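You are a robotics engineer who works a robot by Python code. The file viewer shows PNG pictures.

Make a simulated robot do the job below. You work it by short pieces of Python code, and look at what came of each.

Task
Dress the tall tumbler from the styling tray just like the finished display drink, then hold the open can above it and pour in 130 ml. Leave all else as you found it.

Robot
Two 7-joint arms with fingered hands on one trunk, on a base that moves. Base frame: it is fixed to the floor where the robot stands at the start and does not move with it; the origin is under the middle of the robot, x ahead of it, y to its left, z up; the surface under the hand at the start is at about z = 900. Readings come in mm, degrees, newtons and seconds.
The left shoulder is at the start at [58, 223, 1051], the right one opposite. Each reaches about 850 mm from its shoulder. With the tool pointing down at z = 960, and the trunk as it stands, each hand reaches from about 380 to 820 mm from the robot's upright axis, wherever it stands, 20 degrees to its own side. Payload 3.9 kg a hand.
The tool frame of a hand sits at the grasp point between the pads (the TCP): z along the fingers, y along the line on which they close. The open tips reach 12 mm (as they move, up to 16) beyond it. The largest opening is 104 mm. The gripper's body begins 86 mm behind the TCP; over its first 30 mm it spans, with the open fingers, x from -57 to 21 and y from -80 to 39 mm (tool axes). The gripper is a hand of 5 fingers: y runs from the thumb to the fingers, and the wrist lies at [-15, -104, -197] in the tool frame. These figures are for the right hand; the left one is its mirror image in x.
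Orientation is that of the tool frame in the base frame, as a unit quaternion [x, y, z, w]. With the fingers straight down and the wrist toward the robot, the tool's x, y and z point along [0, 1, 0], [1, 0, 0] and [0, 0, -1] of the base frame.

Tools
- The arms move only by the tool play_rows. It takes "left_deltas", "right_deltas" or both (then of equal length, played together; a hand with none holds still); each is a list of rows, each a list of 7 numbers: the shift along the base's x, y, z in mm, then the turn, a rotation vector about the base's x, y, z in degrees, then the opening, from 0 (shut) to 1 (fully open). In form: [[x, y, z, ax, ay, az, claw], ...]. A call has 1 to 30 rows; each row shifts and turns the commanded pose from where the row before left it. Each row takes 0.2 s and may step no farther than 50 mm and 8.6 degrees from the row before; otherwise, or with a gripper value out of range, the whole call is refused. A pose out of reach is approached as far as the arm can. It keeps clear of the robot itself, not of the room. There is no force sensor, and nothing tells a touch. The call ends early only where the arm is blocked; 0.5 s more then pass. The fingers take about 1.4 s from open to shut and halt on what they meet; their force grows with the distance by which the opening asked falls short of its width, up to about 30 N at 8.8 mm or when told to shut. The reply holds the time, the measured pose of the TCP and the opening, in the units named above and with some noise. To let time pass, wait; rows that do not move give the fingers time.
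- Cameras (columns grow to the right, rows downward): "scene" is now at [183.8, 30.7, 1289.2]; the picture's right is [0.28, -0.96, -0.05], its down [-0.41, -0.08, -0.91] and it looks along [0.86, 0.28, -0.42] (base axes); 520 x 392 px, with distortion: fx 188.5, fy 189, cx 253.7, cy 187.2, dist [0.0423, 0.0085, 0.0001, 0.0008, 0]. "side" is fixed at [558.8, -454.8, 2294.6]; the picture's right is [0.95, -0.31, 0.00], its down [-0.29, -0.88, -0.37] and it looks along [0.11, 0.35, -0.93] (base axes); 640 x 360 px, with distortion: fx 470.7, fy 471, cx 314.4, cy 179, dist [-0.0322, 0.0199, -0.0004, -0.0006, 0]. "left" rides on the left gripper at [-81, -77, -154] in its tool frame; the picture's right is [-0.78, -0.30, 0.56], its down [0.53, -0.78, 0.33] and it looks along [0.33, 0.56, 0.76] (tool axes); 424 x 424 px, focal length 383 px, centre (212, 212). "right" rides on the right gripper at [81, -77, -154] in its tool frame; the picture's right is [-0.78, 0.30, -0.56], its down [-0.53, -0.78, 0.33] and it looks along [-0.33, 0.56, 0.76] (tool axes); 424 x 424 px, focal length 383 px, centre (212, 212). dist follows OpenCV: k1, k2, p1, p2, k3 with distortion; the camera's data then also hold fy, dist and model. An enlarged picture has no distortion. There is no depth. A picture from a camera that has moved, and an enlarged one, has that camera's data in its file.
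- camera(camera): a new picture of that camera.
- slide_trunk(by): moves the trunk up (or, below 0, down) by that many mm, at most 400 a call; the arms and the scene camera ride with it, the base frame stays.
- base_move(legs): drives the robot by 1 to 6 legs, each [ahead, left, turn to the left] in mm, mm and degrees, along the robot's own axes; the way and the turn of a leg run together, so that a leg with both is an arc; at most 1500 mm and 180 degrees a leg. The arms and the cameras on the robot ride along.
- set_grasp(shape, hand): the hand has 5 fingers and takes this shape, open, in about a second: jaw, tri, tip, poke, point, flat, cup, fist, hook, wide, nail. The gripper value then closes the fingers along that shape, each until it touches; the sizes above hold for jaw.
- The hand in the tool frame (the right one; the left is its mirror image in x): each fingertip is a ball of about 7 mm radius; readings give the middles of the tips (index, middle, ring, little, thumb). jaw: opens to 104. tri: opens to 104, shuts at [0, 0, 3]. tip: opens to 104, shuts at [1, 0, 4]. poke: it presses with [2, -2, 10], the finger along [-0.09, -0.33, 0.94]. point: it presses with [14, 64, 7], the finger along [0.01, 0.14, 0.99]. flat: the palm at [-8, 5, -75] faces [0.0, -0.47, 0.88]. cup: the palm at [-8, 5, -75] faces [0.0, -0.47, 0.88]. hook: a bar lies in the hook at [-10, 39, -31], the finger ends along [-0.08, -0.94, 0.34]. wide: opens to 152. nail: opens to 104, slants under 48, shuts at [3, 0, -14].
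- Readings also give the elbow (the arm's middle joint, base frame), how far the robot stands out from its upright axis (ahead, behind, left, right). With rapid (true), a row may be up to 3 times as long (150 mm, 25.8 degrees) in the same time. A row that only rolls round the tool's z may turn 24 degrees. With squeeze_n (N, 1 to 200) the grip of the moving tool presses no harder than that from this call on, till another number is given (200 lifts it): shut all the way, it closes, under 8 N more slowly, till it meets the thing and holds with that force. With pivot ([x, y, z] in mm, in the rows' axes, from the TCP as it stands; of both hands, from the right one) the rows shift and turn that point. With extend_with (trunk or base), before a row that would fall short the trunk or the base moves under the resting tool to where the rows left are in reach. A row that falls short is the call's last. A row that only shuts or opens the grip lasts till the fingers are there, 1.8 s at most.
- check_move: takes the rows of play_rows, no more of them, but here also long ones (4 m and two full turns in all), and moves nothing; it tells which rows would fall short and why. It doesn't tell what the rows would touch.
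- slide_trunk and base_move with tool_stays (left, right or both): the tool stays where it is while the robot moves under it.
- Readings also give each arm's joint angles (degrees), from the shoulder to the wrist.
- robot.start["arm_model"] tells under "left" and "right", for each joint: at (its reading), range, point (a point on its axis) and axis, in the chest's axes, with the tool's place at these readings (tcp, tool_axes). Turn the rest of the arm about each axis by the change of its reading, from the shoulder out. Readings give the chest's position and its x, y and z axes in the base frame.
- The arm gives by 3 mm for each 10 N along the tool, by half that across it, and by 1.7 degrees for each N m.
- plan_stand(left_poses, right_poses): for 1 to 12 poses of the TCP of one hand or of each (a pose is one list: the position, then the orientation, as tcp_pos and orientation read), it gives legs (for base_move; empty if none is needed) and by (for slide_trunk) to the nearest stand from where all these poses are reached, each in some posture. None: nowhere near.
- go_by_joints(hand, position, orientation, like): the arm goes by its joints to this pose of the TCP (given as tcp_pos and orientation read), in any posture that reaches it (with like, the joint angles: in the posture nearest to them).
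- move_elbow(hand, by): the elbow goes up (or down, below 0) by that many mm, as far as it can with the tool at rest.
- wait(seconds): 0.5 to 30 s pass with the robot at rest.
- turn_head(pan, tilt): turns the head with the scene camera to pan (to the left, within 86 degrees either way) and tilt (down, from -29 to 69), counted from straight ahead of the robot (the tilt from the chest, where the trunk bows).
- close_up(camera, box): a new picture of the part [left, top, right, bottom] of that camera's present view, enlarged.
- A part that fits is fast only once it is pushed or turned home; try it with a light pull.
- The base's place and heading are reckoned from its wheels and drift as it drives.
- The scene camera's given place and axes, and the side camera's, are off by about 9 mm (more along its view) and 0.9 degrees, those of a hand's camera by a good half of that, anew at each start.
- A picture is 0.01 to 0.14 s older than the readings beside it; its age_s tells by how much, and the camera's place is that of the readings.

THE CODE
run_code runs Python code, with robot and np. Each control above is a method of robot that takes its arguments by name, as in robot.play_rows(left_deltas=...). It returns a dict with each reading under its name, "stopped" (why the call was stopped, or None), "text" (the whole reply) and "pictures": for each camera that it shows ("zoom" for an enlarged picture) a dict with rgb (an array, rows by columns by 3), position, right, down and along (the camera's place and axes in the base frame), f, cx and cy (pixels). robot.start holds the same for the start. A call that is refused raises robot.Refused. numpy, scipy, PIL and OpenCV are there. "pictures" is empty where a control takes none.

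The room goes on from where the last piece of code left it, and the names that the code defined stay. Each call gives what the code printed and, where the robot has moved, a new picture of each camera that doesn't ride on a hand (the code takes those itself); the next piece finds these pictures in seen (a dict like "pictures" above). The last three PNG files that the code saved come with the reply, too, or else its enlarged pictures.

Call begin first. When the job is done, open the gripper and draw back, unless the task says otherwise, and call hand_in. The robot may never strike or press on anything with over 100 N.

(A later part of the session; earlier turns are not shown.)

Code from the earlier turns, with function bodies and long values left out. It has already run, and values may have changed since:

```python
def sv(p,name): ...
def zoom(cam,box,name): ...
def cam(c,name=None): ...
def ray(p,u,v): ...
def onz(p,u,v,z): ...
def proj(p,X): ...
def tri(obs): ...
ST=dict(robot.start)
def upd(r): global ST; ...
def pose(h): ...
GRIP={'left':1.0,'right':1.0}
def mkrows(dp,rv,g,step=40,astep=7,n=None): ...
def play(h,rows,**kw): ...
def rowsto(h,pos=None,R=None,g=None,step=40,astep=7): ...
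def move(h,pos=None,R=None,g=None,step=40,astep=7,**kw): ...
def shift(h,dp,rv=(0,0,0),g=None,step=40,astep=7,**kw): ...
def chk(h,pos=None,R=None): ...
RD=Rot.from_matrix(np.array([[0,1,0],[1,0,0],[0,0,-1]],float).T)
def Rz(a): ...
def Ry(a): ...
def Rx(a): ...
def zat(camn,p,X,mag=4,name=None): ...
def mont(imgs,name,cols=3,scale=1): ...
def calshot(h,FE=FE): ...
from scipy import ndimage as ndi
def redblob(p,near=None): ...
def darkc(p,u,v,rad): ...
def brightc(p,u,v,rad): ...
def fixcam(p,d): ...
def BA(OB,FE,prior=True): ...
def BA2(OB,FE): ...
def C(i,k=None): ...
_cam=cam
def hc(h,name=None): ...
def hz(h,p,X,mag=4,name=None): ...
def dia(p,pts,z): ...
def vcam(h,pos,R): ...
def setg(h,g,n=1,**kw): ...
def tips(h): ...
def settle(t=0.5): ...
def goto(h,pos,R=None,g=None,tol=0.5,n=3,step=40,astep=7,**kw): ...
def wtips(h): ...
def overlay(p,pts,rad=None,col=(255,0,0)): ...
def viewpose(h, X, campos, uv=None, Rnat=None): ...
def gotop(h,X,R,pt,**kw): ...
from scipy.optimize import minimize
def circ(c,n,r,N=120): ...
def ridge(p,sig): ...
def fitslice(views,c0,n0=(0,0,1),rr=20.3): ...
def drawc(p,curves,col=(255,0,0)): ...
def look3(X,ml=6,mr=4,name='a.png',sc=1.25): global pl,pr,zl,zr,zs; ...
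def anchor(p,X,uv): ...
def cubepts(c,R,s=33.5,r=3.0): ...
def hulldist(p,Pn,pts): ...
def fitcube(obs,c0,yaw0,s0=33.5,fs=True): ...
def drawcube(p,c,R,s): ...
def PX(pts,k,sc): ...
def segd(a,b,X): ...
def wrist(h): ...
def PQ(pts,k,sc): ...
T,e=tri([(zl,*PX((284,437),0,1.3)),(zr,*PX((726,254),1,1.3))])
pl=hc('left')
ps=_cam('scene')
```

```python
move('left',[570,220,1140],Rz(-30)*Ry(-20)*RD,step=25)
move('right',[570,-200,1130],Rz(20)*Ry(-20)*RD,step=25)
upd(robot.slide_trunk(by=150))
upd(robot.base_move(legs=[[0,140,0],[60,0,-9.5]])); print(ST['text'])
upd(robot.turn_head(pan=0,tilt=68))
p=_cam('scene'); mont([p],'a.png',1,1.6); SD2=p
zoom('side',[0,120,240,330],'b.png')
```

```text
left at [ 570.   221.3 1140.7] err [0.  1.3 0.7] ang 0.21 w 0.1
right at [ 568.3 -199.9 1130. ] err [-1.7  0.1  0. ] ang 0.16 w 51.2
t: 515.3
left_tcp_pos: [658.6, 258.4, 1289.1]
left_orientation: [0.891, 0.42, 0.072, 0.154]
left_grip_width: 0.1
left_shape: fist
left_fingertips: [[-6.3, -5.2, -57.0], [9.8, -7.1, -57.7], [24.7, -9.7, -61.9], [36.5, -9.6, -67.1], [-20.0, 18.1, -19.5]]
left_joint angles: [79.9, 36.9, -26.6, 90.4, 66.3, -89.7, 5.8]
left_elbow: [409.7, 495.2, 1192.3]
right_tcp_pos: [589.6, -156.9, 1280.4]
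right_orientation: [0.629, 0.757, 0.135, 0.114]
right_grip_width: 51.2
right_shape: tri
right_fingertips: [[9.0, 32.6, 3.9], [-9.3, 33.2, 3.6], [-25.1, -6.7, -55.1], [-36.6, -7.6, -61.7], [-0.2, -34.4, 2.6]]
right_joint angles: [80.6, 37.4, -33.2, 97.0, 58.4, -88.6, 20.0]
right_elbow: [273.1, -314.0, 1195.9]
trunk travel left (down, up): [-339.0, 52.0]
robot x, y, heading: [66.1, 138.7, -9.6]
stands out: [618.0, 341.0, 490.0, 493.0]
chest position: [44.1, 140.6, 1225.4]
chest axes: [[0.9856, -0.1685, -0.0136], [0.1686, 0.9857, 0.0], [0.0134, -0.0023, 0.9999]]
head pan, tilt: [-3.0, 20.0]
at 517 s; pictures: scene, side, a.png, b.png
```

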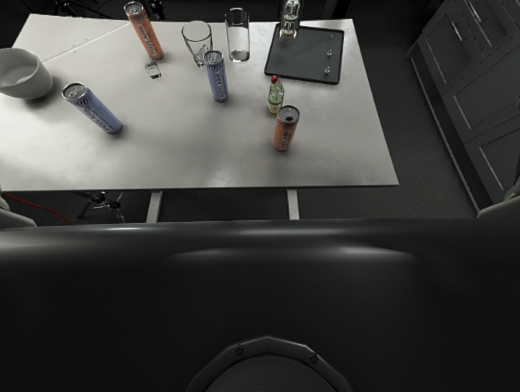

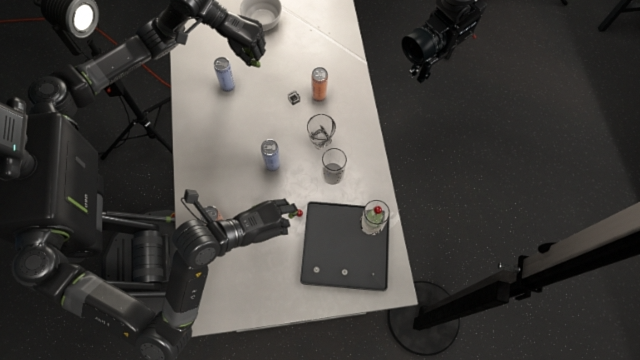

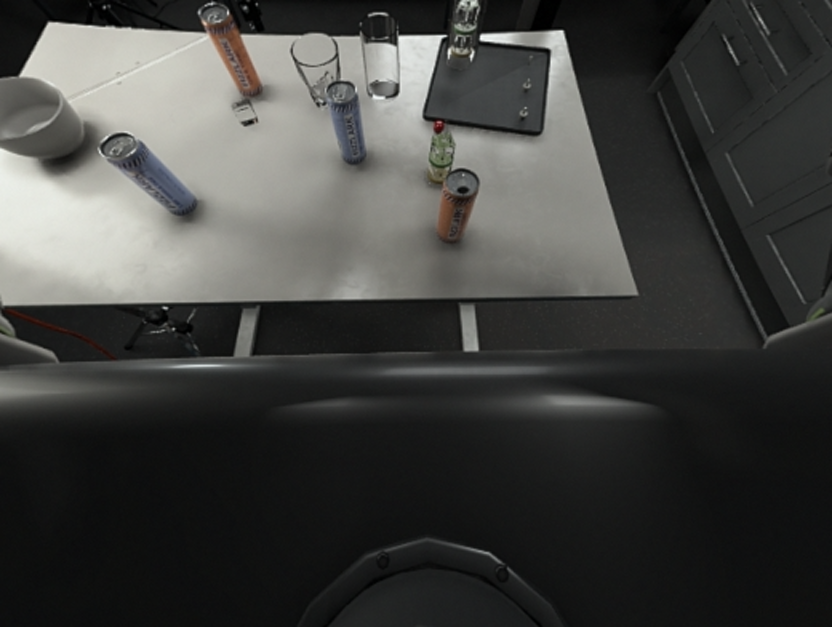

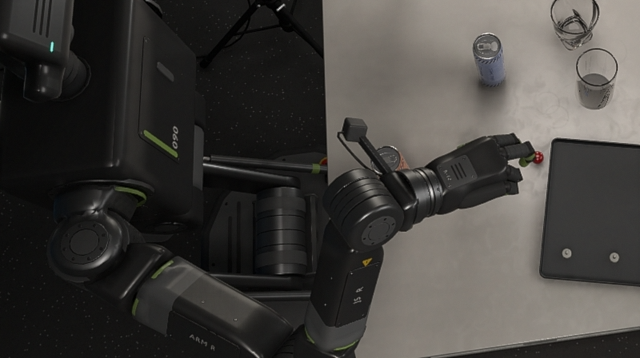

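```python
p=_cam('side')
zb=robot.close_up(camera='side',box=[0,120,240,330])['pictures']['zoom']
for z in (850,950,1050): print('chest front',z,onz(zb,204,160,z),onz(zb,196,222,z))
print('edge',onz(zb,327,160,900),onz(zb,328,222,900))
print('edge head',onz(SD2,255,187,900),onz(SD2,398,184,900))
TU=np.array([803,55,1022.])
for yaw in (-25,-10):
    print(chk('left',[803,55,1150],Rz(yaw)*RD)); print(chk('left',[803,55,1020],Rz(yaw)*RD)); print(chk('left',[554,-17,1008],Rz(yaw)*RD))
```

```text
chest front 850 [ 49.6 186.4 850. ] [ 17.7  71.2 850. ]
chest front 950 [ 84.8 142.  950. ] [ 55.2  34.8 950. ]
chest front 1050 [ 120.1   97.6 1050. ] [  92.6   -1.6 1050. ]
edge [281.7  94.7 900. ] [259.9 -19.4 900. ]
edge head [317.4  91.4 900. ] [ 259.9 -301.8  900. ]
left hand would fall short: row 7 (row 7: the arm is stretched; short by 25.0 mm and 2.0 degrees; no clear posture reaches the last pose from here; it does with the base 100.0 mm ahead and 0.0 to the left; it does with the tool turned by [10.0, -28.0, 0.0] degrees about the base axes; with extend_with the robot looks for a place from which the rows are in reach)
left fingertips at the last pose, as now bent (base frame): [[795.0, 52.0, 1206.0], [800.0, 67.0, 1207.0], [804.0, 82.0, 1211.0], [809.0, 93.0, 1216.0], [810.0, 29.0, 1168.0]]
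left hand would fall short: row 9 (row 9: the arm is stretched; short by 13.0 mm and 1.0 degrees; the last pose is in reach with the trunk moved by -100.0 mm; with extend_with the robot looks for a place from which the rows are in reach)
left fingertips at the last pose, as now bent (base frame): [[795.0, 52.0, 1077.0], [800.0, 67.0, 1078.0], [804.0, 82.0, 1082.0], [809.0, 93.0, 1087.0], [810.0, 29.0, 1039.0]]
every row is in reach
left fingertips at the last pose, as now bent (base frame): [[546.0, -21.0, 1065.0], [551.0, -6.0, 1066.0], [555.0, 9.0, 1070.0], [560.0, 20.0, 1075.0], [561.0, -44.0, 1027.0]]
left hand would fall short: row 7 (row 7: the arm is stretched; short by 23.0 mm and 3.0 degrees; no clear posture reaches the last pose from here; it does with the base 100.0 mm ahead and 0.0 to the left; it does with the tool turned by [-5.0, -30.0, 0.0] degrees about the base axes; with extend_with the robot looks for a place from which the rows are in reach)
left fingertips at the last pose, as now bent (base frame): [[797.0, 50.0, 1206.0], [797.0, 66.0, 1207.0], [797.0, 81.0, 1211.0], [799.0, 93.0, 1216.0], [817.0, 32.0, 1168.0]]
left hand would fall short: row 9 (row 9: joint 4 at its end (1 is at the shoulder); short by 11.0 mm and 1.0 degrees; the last pose is in reach with the trunk moved by -100.0 mm; with extend_with the robot looks for a place from which the rows are in reach)
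left fingertips at the last pose, as now bent (base frame): [[796.0, 50.0, 1077.0], [797.0, 66.0, 1078.0], [797.0, 81.0, 1082.0], [799.0, 93.0, 1087.0], [817.0, 32.0, 1039.0]]
every row is in reach
left fingertips at the last pose, as now bent (base frame): [[547.0, -23.0, 1065.0], [548.0, -7.0, 1066.0], [548.0, 9.0, 1070.0], [550.0, 20.0, 1075.0], [568.0, -41.0, 1027.0]]
at 517 s; pictures: scene, side, 1131_zoom.png
```

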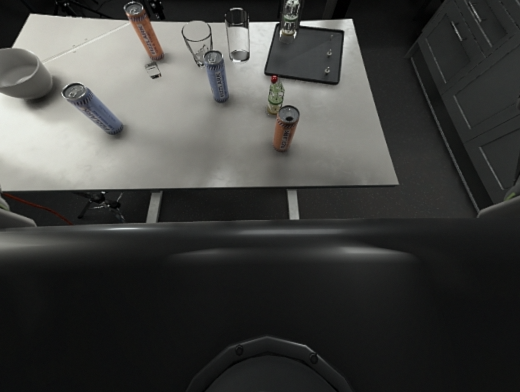

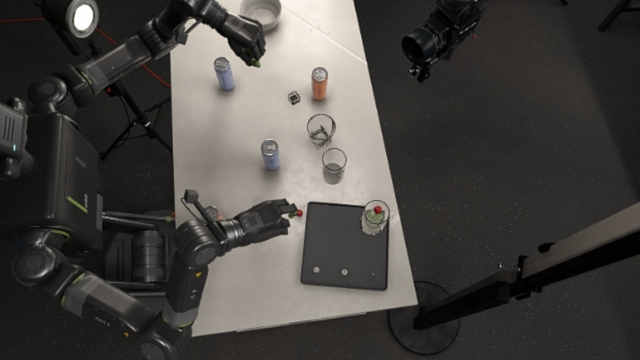

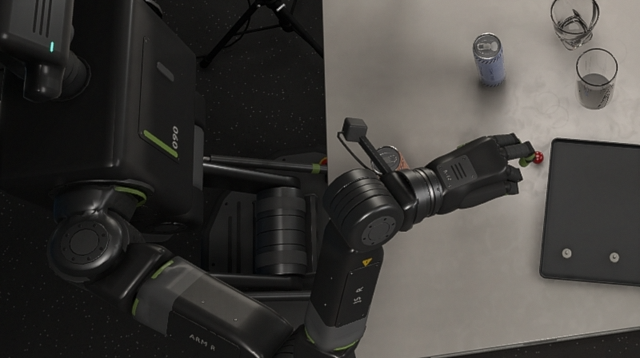

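```python
upd(robot.turn_head(pan=-8,tilt=35))
upd(robot.base_move(legs=[[110,0,0]])); print(ST['robot x, y, heading'],ST['chest position'])
for yaw in (-25,):
    print(chk('left',[803,55,1150],Rz(yaw)*RD)); print(chk('left',[803,55,1020],Rz(yaw)*RD)); print(chk('left',[554,-17,1008],Rz(yaw)*RD))
zoom('side',[0,120,240,330],'b.png')
```

```text
[176.6, 119.6, -9.6] [152.8, 123.7, 1225.7]
every row is in reach
left fingertips at the last pose, as now bent (base frame): [[796.0, 52.0, 1207.0], [801.0, 67.0, 1208.0], [804.0, 82.0, 1212.0], [809.0, 93.0, 1217.0], [811.0, 29.0, 1169.0]]
every row is in reach
left fingertips at the last pose, as now bent (base frame): [[796.0, 52.0, 1076.0], [801.0, 68.0, 1077.0], [804.0, 82.0, 1081.0], [809.0, 93.0, 1086.0], [811.0, 30.0, 1038.0]]
every row is in reach
left fingertips at the last pose, as now bent (base frame): [[547.0, -20.0, 1065.0], [552.0, -5.0, 1066.0], [555.0, 10.0, 1070.0], [560.0, 21.0, 1075.0], [562.0, -43.0, 1027.0]]
at 520 s; pictures: scene, side, b.png
```

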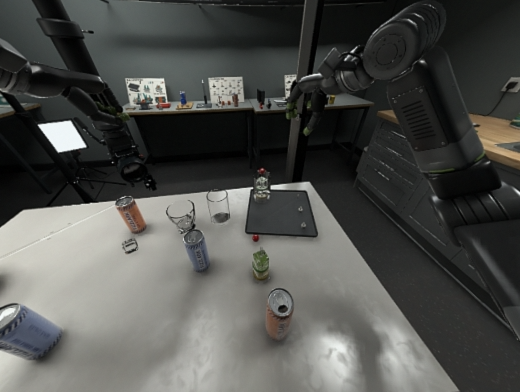

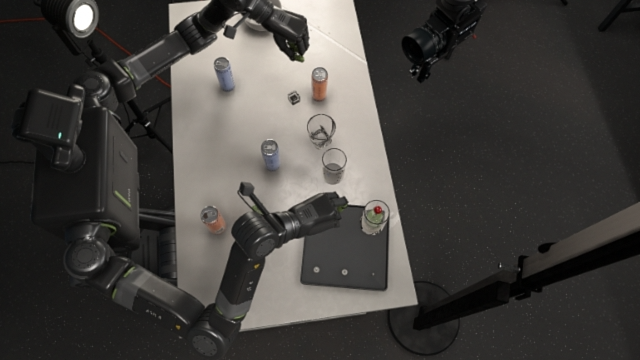

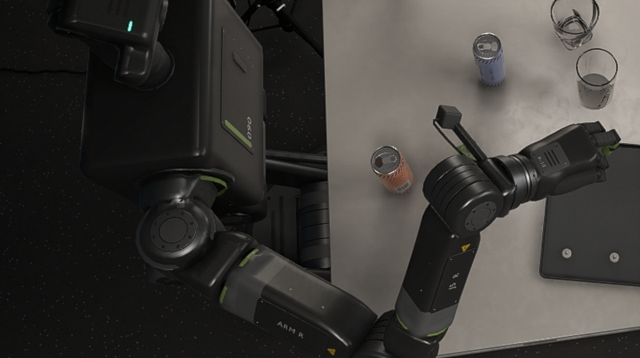

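```python
upd(robot.set_grasp(shape='fist',hand='right')); GRIP['right']=1
upd(robot.set_grasp(shape='tip',hand='left')); GRIP['left']=1; setg('left',0.2)
pos,R=viewpose('right',[803,55,1000],np.array([660,-300,1210]),uv=(135,190),Rnat=Rx(30)*Rz(45)*Ry(-20)*RD)
print(pos,R.as_matrix().T.round(2).tolist(),'wrist',pos+R.apply([-15,-104,-197])); t=chk('right',pos,R); print(t)
ROBS=(pos,R)
if t.startswith('every') and pos[2]>1085: move('right',pos,R,step=25); print(ST['right_elbow'])
RLt=Rz(-25)*RD
TV=[]
for ps_,R_ in [([790,110,1110],RLt),([810,60,1100],Rz(-25)*Rx(-15)*Ry(12)*RD)]:
    t=chk('left',ps_,R_)
    if not t.startswith('every'): print(t); continue
    move('left',ps_,R_,step=25); settle(); pl=hc('left'); TV.append(hz('left',pl,[803,55,985],2.2))
pr=hc('right'); TV.append(hz('right',pr,[803,55,965],2.8))
mont(TV,'a.png',3,1.3)
```

```text
[ 750.2 -187.2 1086.2] [[-0.78, 0.42, 0.47], [0.62, 0.66, 0.43], [-0.13, 0.62, -0.77]] wrist [ 723.5 -384.9 1186.4]
right hand would fall short: row 8 (row 8: the arm is stretched; short by 3.0 mm and 1.0 degrees; the last pose is in reach with the trunk moved by -50.0 mm; with extend_with the robot looks for a place from which the rows are in reach)
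right fingertips at the last pose, as now bent (base frame): [[749.0, -222.0, 1131.0], [760.0, -229.0, 1122.0], [771.0, -241.0, 1118.0], [781.0, -249.0, 1116.0], [748.0, -176.0, 1118.0]]
left at [ 789.2  108.2 1110.5] err [-0.8 -1.8  0.5] ang 0.19 w 21.8
left at [ 810.2   57.2 1098. ] err [ 0.2 -2.8 -2. ] ang 0.32 w 21.8
Traceback (most recent call last):
  File "code107", line 15, in <module>
    mont(TV,'a.png',3,1.3)
    ~~~~^^^^^^^^^^^^^^^^^^
  File "code8", line 11, in mont
    imgs=[np.asarray(i['rgb'] if isinstance(i,dict) else i).astype(np.uint8) for i in imgs]
          ~~~~~~~~~~~~~~~~~~~~~~~~~~~~~~~~~~~~~~~~~~~~~~~~~~~~~~~~^^^^^^^^^^
TypeError: int() argument must be a string, a bytes-like object or a real number, not 'NoneType'
at 530 s; pictures: scene, side, 1154_zoom.png, 1159_zoom.png
```

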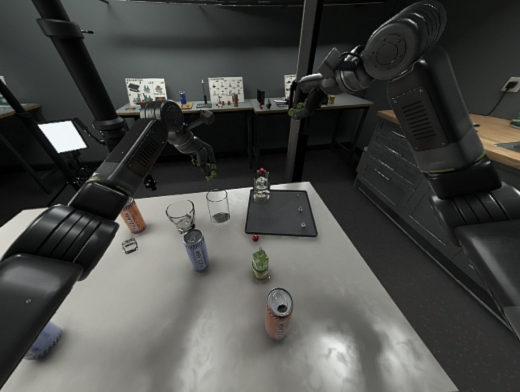

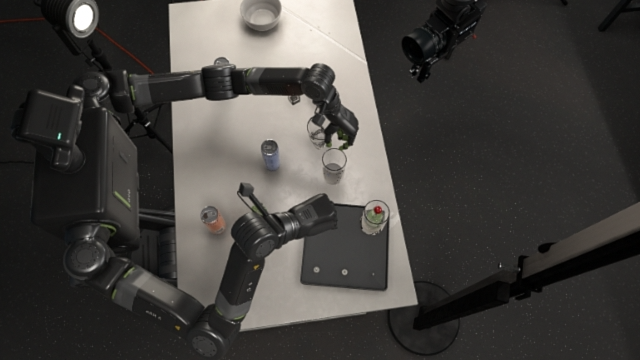

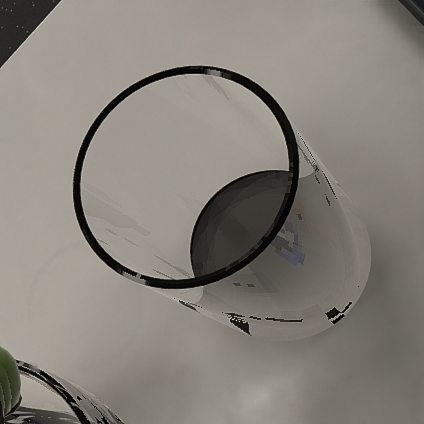

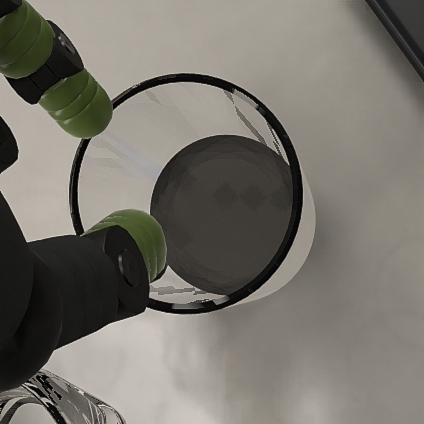

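```python
pos,R=viewpose('right',[803,55,1000],np.array([615,-255,1215]),uv=(135,190),Rnat=Rx(30)*Rz(40)*Ry(-20)*RD)
print(pos,'wrist',pos+R.apply([-15,-104,-197])); t=chk('right',pos,R); print(t)
ROBS=(pos,R)
if t.startswith('every') and pos[2]>1085: move('right',pos,R,step=25); print(ST['right_elbow']); settle()
pr=hc('right'); TV[2]=hz('right',pr,[803,55,965],2.8)
def darkmap(p,sig):
    g=np.log(np.asarray(p['rgb']).astype(float).mean(2)+10); return ndi.gaussian_filter(g,sig*3)-ndi.gaussian_filter(g,sig)
def fitring(views,c0,r0):
    x=np.array(list(c0)+[r0],float)
    for sig in (6,3,1.5):
        Rm=[darkmap(v,sig) for v in views]
        def cost(x):
            Pn=circ(x[:3],[0,0,1],x[3],180); s=0
            for v,m in zip(views,Rm):
                uv=proj(v,Pn); s+=ndi.map_coordinates(m,[uv[:,1],uv[:,0]],order=1,cval=0).sum()
            return -s
        s=minimize(cost,x,method='Nelder-Mead',options={'initial_simplex':np.vstack([x,x+np.eye(4)*1.5]),'xatol':0.01,'fatol':1e-4}); x=s.x
    return x
c0,e=tri([(TV[0],186,177),(TV[1],186,194)]); print(c0,e)
x=fitring(TV[:2],c0,34); print(x)
mont([drawc(v,[circ(x[:3],[0,0,1],x[3]),circ([x[0],x[1],900],[0,0,1],x[3]+1.2),circ([x[0],x[1],910],[0,0,1],x[3]-1.2,60)]) for v in TV if v is not None],'a.png',3,1.3)
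```

```text
[ 720.  -161.8 1086.5] wrist [ 663.5 -349.7 1193.1]
every row is in reach
right fingertips at the last pose, as now bent (base frame): [[715.0, -195.0, 1134.0], [724.0, -205.0, 1125.0], [733.0, -218.0, 1120.0], [741.0, -227.0, 1119.0], [720.0, -151.0, 1119.0]]
right at [ 718.  -160.1 1085.6] err [-2.   1.7 -0.9] ang 0.05 w 0.0
[378.7, -297.5, 1088.6]
[ 807.7   54.1 1014.8] [0.4, 0.4]
[ 808.7   53.9 1018.7   35.4]
at 533 s; pictures: scene, side, a.png
```

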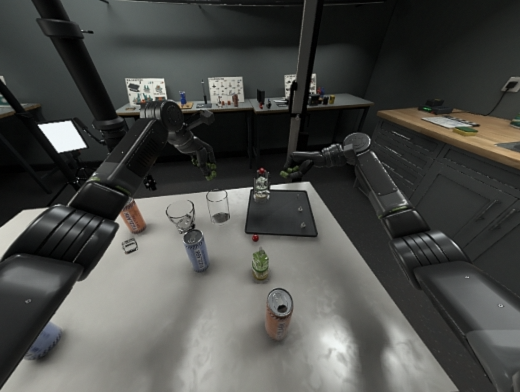

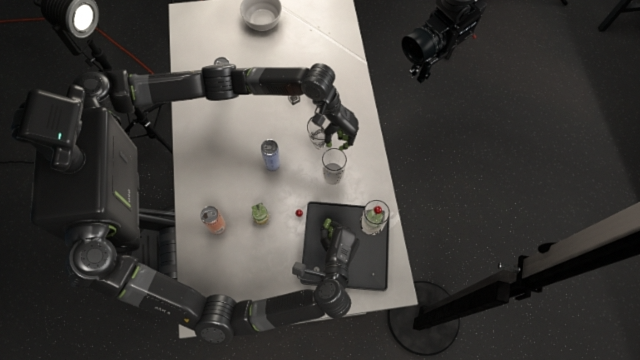

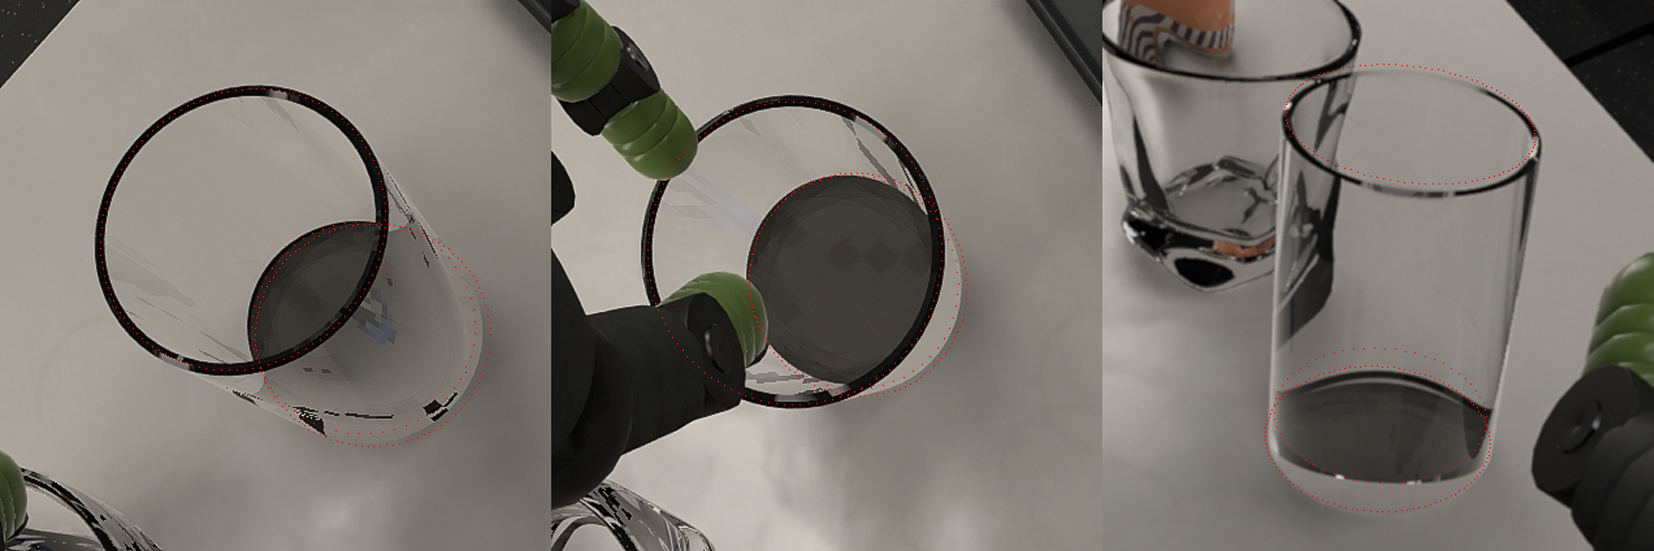

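```python
TU=np.array([808.5,54,1017.5])
move('left',[700,40,1120],RLt,step=25)
move('left',[560,-10,1100],RLt,step=20)
move('left',[558,-17,1050],RLt,step=12); settle()
print(ST['left_elbow'],ST['left_joint angles'],segd(ST['left_elbow'],wrist('left'),[640,142,1034]))
pl=hc('left'); SV=[hz('left',pl,[558,-17,985],2.5)]
shift('left',[-10,25,5],step=10); settle()
pl=hc('left'); SV.append(hz('left',pl,[558,-17,985],2.5))
ps=_cam('scene'); SV.append(np.asarray(zat('scene',ps,[558,-17,1000],6)['rgb'])[:,48:472])
mont(SV,'a.png',3,1.3)
```

```text
left at [ 698.3   41.7 1118.9] err [-1.7  1.7 -1.1] ang 0.3 w 21.8
left at [ 559.7   -9.  1099.5] err [-0.3  1.  -0.5] ang 0.34 w 21.8
left at [ 558.5  -18.5 1050.7] err [ 0.5 -1.5  0.7] ang 0.25 w 21.8
[551.7, 323.9, 1197.4] [85.1, 11.0, -80.0, 112.7, 51.2, -95.8, 80.5] 229.96443102770144
left at [ 546.9    7.6 1056.7] w 21.8
at 540 s; pictures: scene, side, a.png
```

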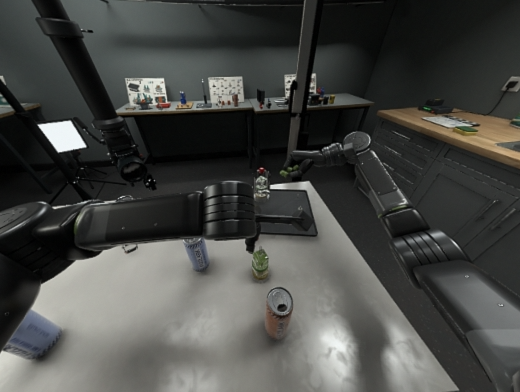

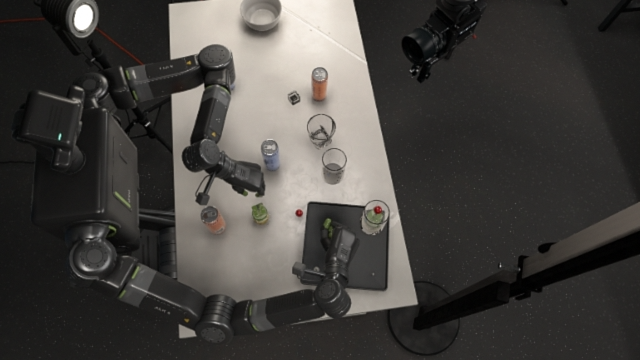

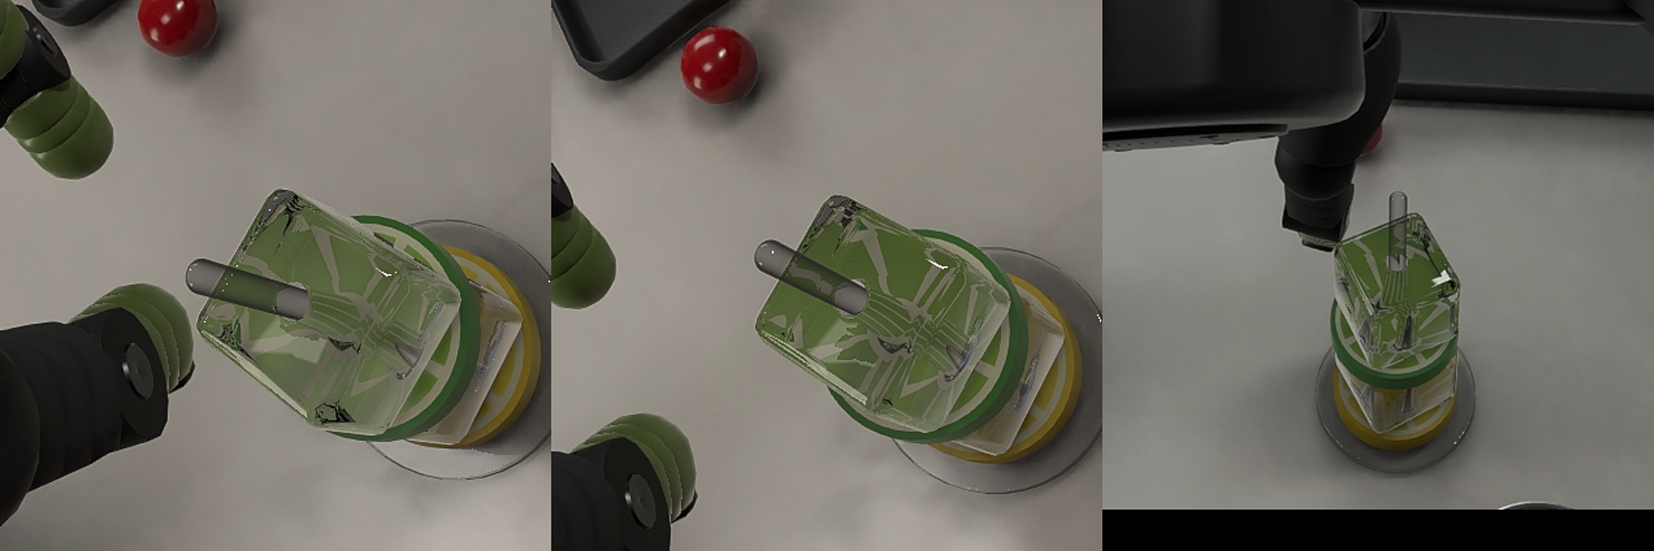

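```python
print(onz(SV[0],*PQ((204,276),0,1.3),1018),onz(SV[1],*PQ((771,257),1,1.3),1018),tri([(SV[0],*PQ((204,276),0,1.3)),(SV[1],*PQ((771,257),1,1.3))]))
print(onz(SV[0],*PQ((293,301),0,1.3),986),onz(SV[1],*PQ((851,298),1,1.3),986))
T=(onz(SV[0],*PQ((204,276),0,1.3),1018)+onz(SV[1],*PQ((771,257),1,1.3),1018))/2
pp,RR=pose('left'); d=np.array([T[0],T[1],1011])-(pp+RR.apply([-0.3,-0.7,0])); print(d)
shift('left',[d[0],d[1],-12],step=10); shift('left',[0,0,d[2]+12],step=7); settle()
pl=hc('left'); z=hz('left',pl,T-[0,0,10],4); ps=_cam('scene'); zs=zat('scene',ps,T,6)
pp,RR=pose('left'); print(proj(z,pp+RR.apply([-0.3,-0.7,-7])))
mont([overlay(z,[pp+RR.apply([-0.3,-0.7,k]) for k in (-7,4,20)]),np.asarray(zs['rgb'])[:,48:472]],'a.png',2,1.5)
```

```text
[ 552.2  -15.4 1018. ] [ 551.4  -16.4 1018. ] (array([ 548.9,  -16.9, 1023.2]), [0.5, 0.5])
[551.6 -15.8 986. ] [550.4 -16.6 986. ]
[  5.6 -23.3 -45.6]
left at [ 552.6  -16.7 1045.5] w 21.8
left at [ 553.9  -16.3 1011.2] w 21.8
[159.6 188.1]
at 543 s; pictures: scene, side, a.png
```

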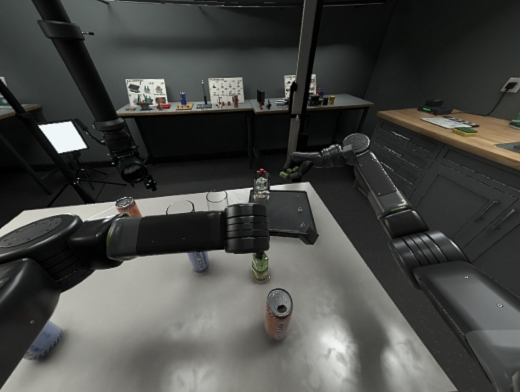

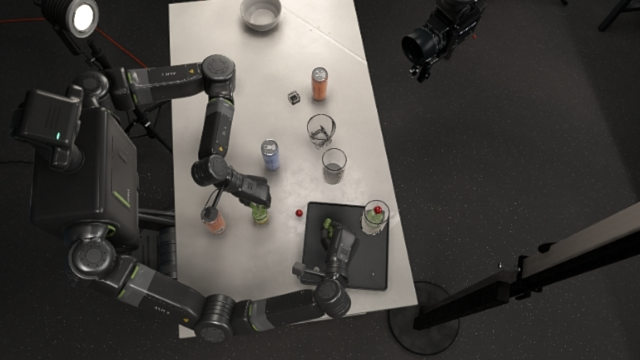

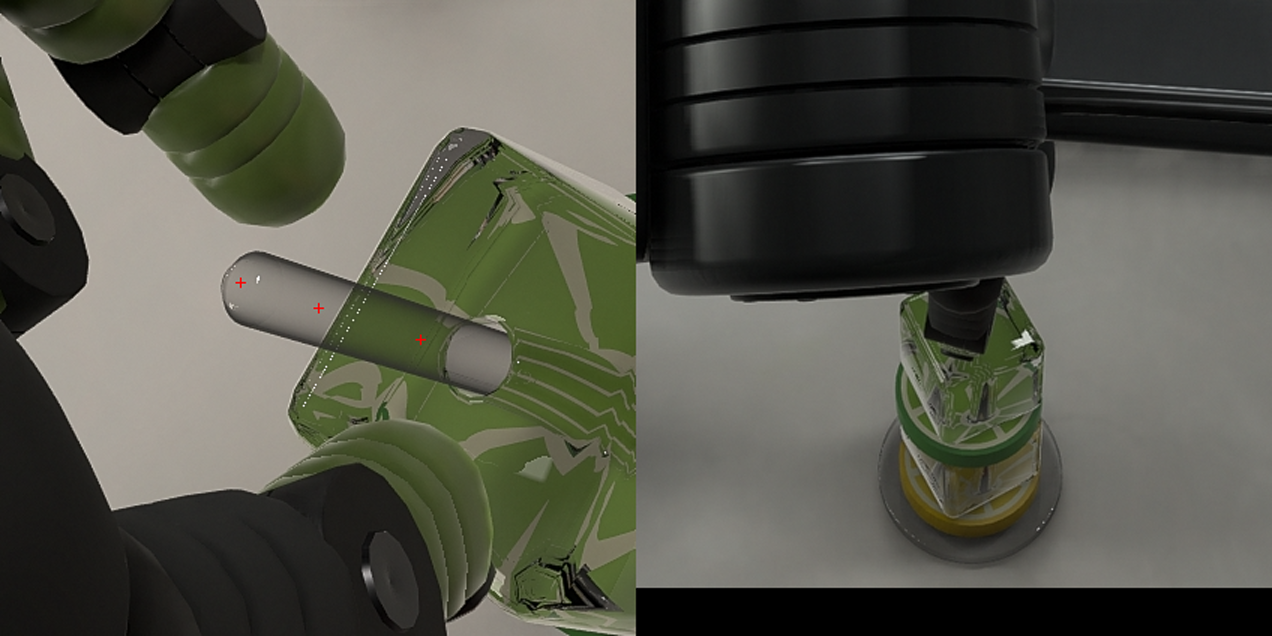

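```python
pos,R=viewpose('right',[552,-17,990],np.array([560,-300,1190]),uv=(130,200),Rnat=Rx(30)*Rz(55)*Ry(-20)*RD)
print(pos,'wrist',pos+R.apply([-15,-104,-197])); t=chk('right',pos,R); print(t)
ROBS1=(pos,R)
if t.startswith('every') and pos[2]>1050:
    move('right',pos,R,step=20,astep=5); settle(); print(ST['right_elbow'])
    pl=hc('left'); zl=hz('left',pl,T-[0,0,10],4); pr=hc('right'); zr=hz('right',pr,T-[0,0,15],5)
    mont([zl,zr],'a.png',2,1.5)
```

```text
[ 597.  -173.9 1052.4] wrist [ 648.2 -358.9 1166.5]
every row is in reach
right fingertips at the last pose, as now bent (base frame): [[614.0, -204.0, 1101.0], [626.0, -207.0, 1092.0], [640.0, -215.0, 1087.0], [652.0, -219.0, 1085.0], [595.0, -163.0, 1085.0]]
right at [ 598.9 -173.6 1055. ] err [1.9 0.3 2.6] ang 0.17 w 0.0
[360.2, -317.6, 1088.8]
at 546 s; pictures: scene, side, a.png
```

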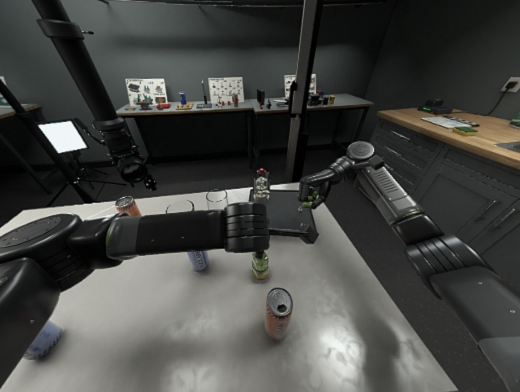

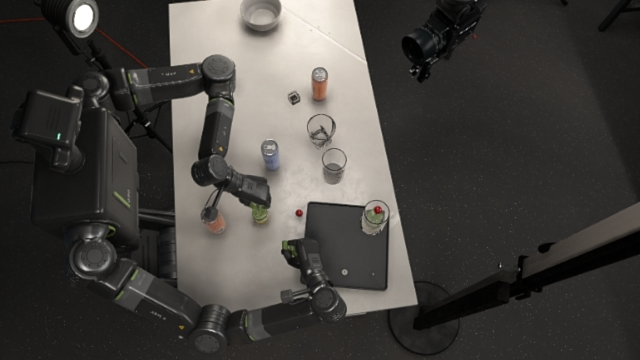

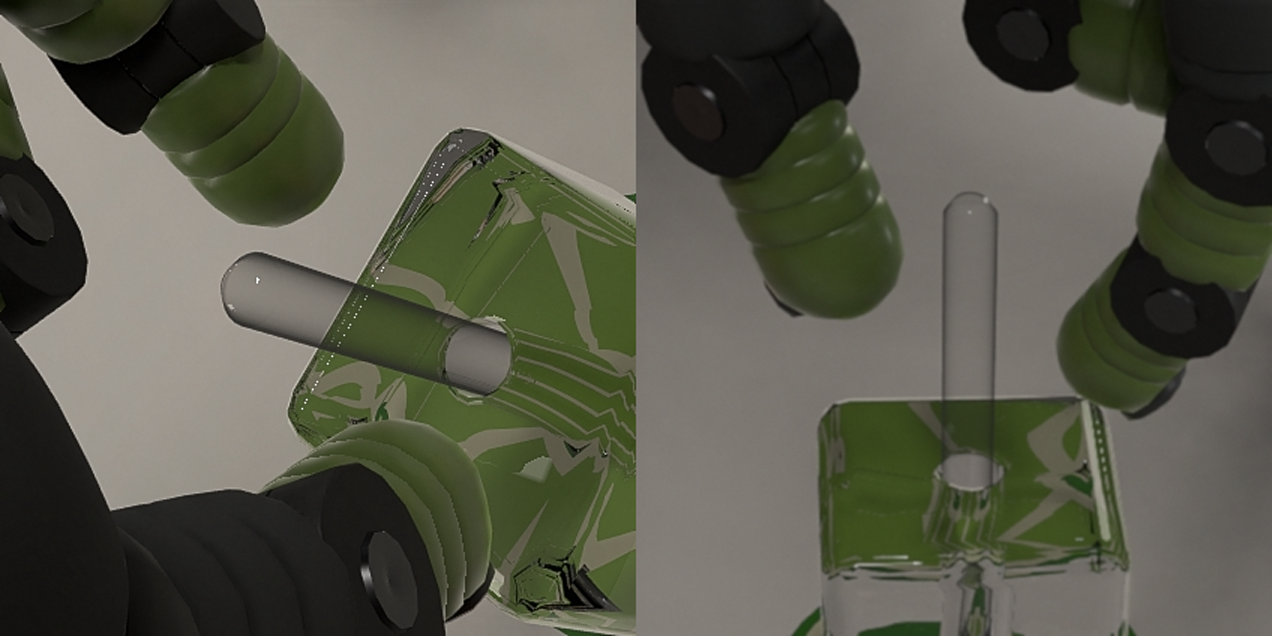

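```python
pp,RR=pose('left')
cap,e=tri([(zl,*PQ((257,289),0,1.5)),(zr,*PQ((970,219),1,1.5))])
ix,e1=tri([(zl,*PQ((268,150),0,1.5)),(zr,*PQ((1120,350),1,1.5))])
th,e2=tri([(zl,*PQ((400,510),0,1.5)),(zr,*PQ((835,252),1,1.5))])
for nm,X,ee in(('cap',cap,e),('index',ix,e1),('thumb',th,e2)): print(nm,X,ee,RR.inv().apply(X-pp))
print(ST['left_fingertips'])
mid=(ix+th)/2; print('rod-mid',cap-mid,RR.inv().apply(cap-mid))
```

```text
cap [ 553.1  -16.2 1016.2] [0.4, 0.4] [-0.1 -0.8 -5. ]
index [ 570.2  -22.  1003.4] [0.5, 0.5] [ 1.8 17.2  7.8]
thumb [ 537.4   -8.4 1005.5] [0.9, 0.9] [  0.4 -18.4   5.7]
[[-0.4, 17.7, 4.2], [8.9, -3.6, -47.3], [25.8, -7.2, -56.0], [35.7, -8.5, -62.0], [-0.1, -18.0, 3.1]]
rod-mid [-0.7 -1.  11.8] [ -1.2  -0.2 -11.8]
at 546 s; pictures: none, as the robot has not moved
```

```python
setg('left',0.0,squeeze_n=7); settle(1.0); print(ST['t'],ST['left_grip_width'],tips('left')[[0,4]].ravel())
def two(X,ml=4,mr=3):
    global pl,pr,zl,zr
    pl=hc('left'); zl=hz('left',pl,X,ml); pr=hc('right'); zr=hz('right',pr,X,mr); return [zl,zr]
ims=two(T-[0,0,15],4,5)
shift('left',[0,0,8],step=3); settle(1.0); print(tips('left')[[0,4]].ravel())
ims+=two(T-[0,0,7],4,5)
settle(8.0); print(tips('left')[[0,4]].ravel())
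ims+=two(T-[0,0,7],4,5)
mont([ims[i] for i in(0,2,4,1,3,5)],'a.png',3,1.15)
mont([hz('right',pr,T-[0,0,70],2.3)],'b.png',1,1.3)
```

```text
548.6 1.7 [ -2.2   5.6   4.2  -0.3 -11.8   2. ]
left at [ 553.8  -17.7 1019.8] w 1.6
[ -3.2   6.3   3.8  -1.2 -10.4   3.2]
[ -1.6   6.    5.1  -1.2 -10.4   3.2]
at 559 s; pictures: scene, side, a.png, b.png
```

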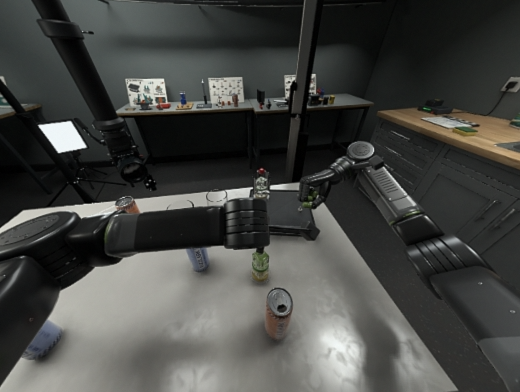

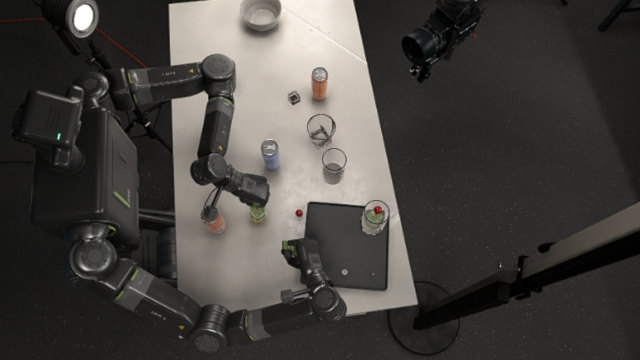

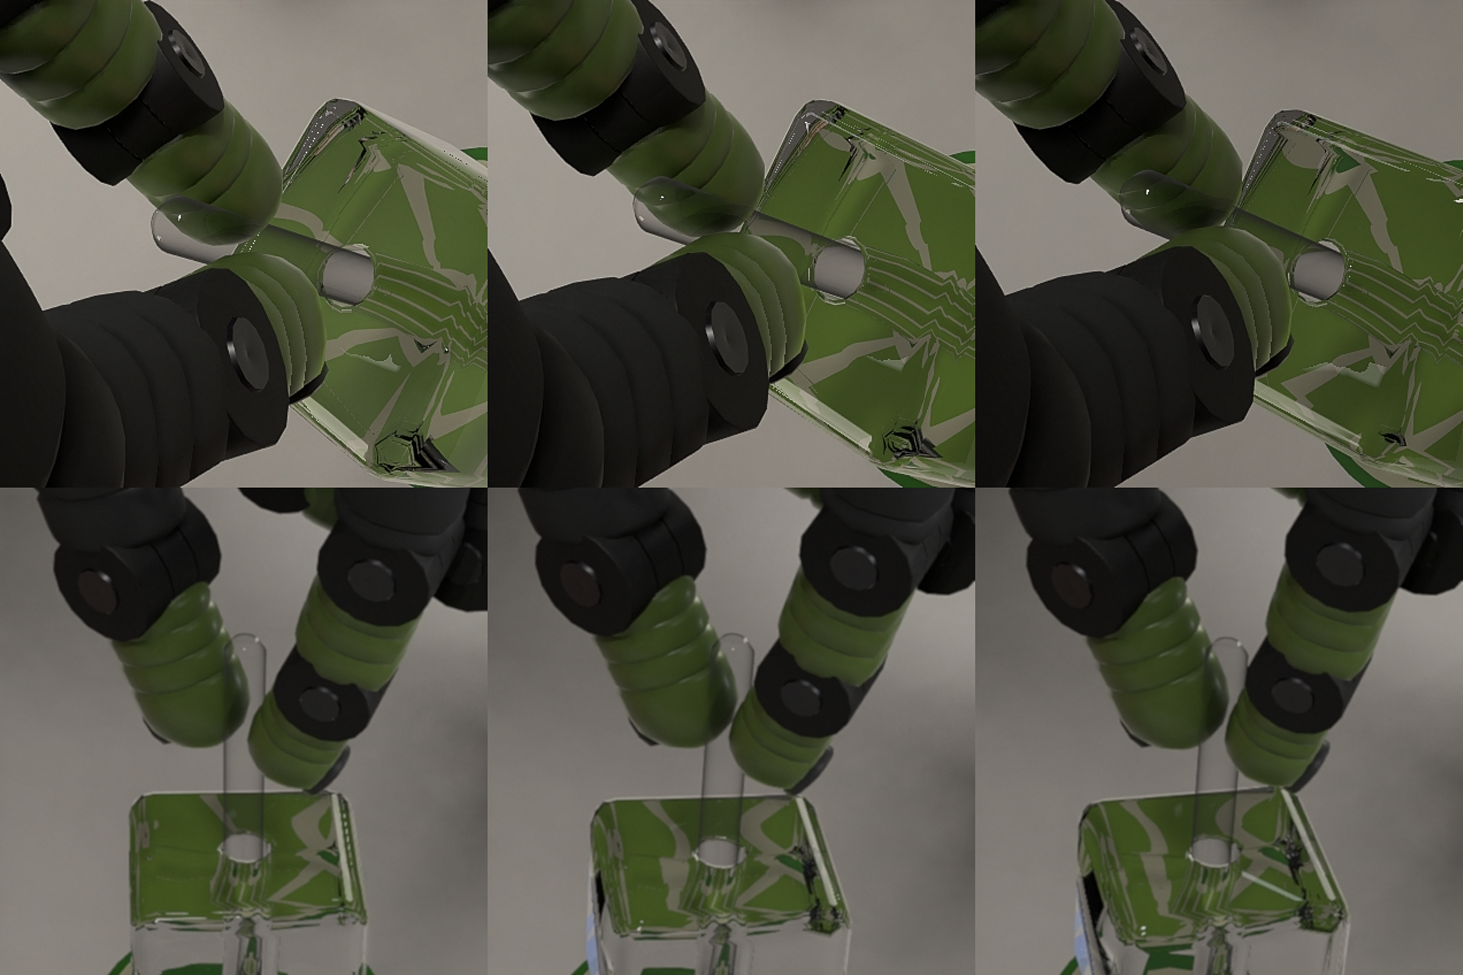

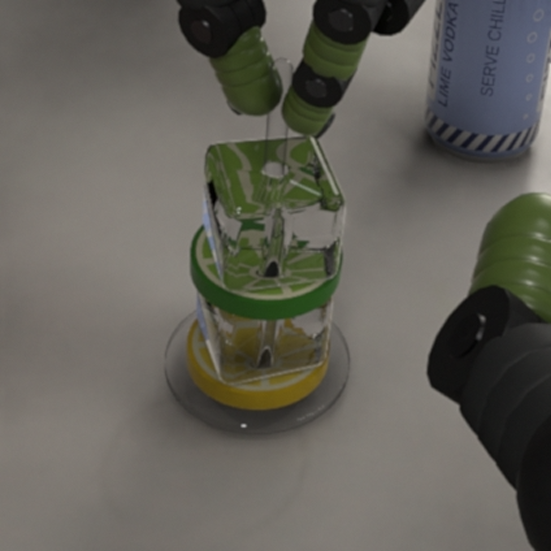

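```python
pp,RR=pose('left'); pv=RR.apply([-1,-2,5])
ax=Rz(-25).apply([0,1,0])
play('left',mkrows([0,0,0],-6.0*ax,0.0,astep=2),pivot=[float(x) for x in pv]); settle()
pr=hc('right'); ims=[hz('right',pr,T-[0,0,60],2.3)]
shift('left',[0,0,-8],step=3); settle()
setg('left',0.16); settle()
pr=hc('right'); ims.append(hz('right',pr,T-[0,0,60],2.3))
ims+=two(T-[0,0,15],4,5)
mont(ims,'a.png',2,1.3); print(pose('left')[0],tips('left')[[0,4]].ravel())
```

```text
left at [ 553.3  -16.1 1012.2] w 2.2
[ 553.7  -16.1 1012.1] [ -1.5  15.4   4.    0.4 -17.3   4.2]
at 564 s; pictures: scene, side, a.png
```

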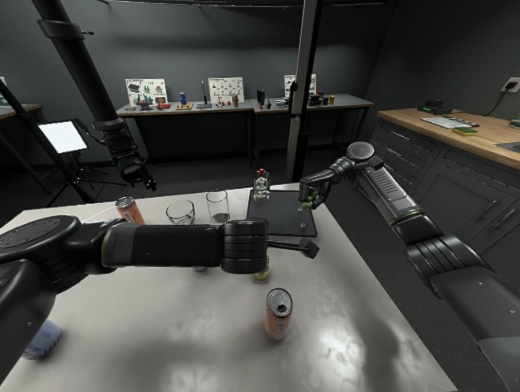

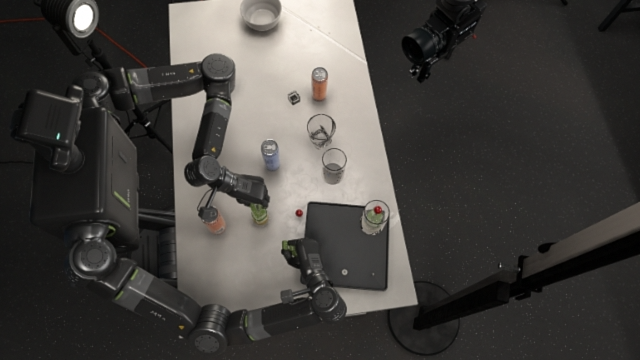

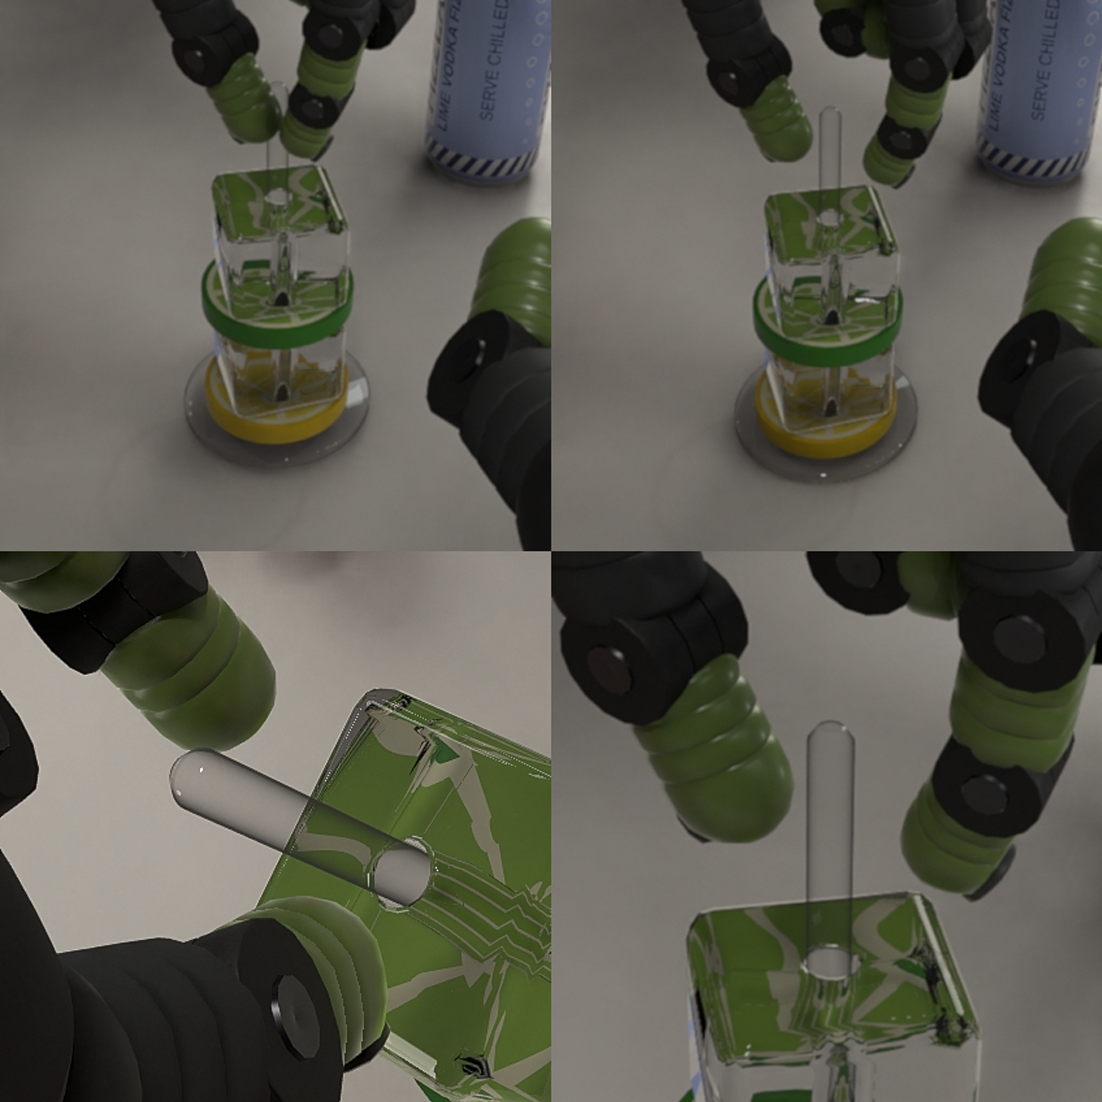

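```python
pp,RR=pose('left')
cap,e=tri([(zl,*PQ((201,780-551),0,1.3)),(zr,*PQ((831,744-551),1,1.3))]); ct=RR.inv().apply(cap-pp); at=RR.inv().apply(cap-[0,0,12]-pp); print(cap,e,ct,at)
d=RR.apply([at[0]+1.0,0,0]); shift('left',[d[0],d[1],-2]); settle()
setg('left',0.0,squeeze_n=5); settle(1.0); print(ST['t'],ST['left_grip_width'],tips('left')[[0,4]].ravel())
ims=two(T-[0,0,15],4,5)
shift('left',[0,0,8],step=3); settle(1.0); print(tips('left')[[0,4]].ravel())
ims+=two(T-[0,0,7],4,5)
settle(8.0); print(tips('left')[[0,4]].ravel())
ims+=two(T-[0,0,7],4,5)
mont([ims[i] for i in(0,2,4,1,3,5)],'a.png',3,1.15)
mont([hz('right',pr,T-[0,0,60],2.3),hz('left',pl,T-[0,0,80],2)],'b.png',2,1.3)
```

```text
[ 552.1  -16.9 1016.1] [0.3, 0.3] [-1.4 -0.7 -4.1] [-1.4 -2.   7.8]
left at [ 553.   -17.2 1009.3] w 14.2
567.1 0.0 [-0.7  7.9  4.1 -0.3 -8.   2.8]
left at [ 554.2  -16.7 1019.2] w 0.0
[-0.7  7.9  4.1 -0.3 -8.   2.8]
[-0.8  6.8  4.4 -0.6 -8.4  2.7]
at 577 s; pictures: scene, side, a.png, b.png
```

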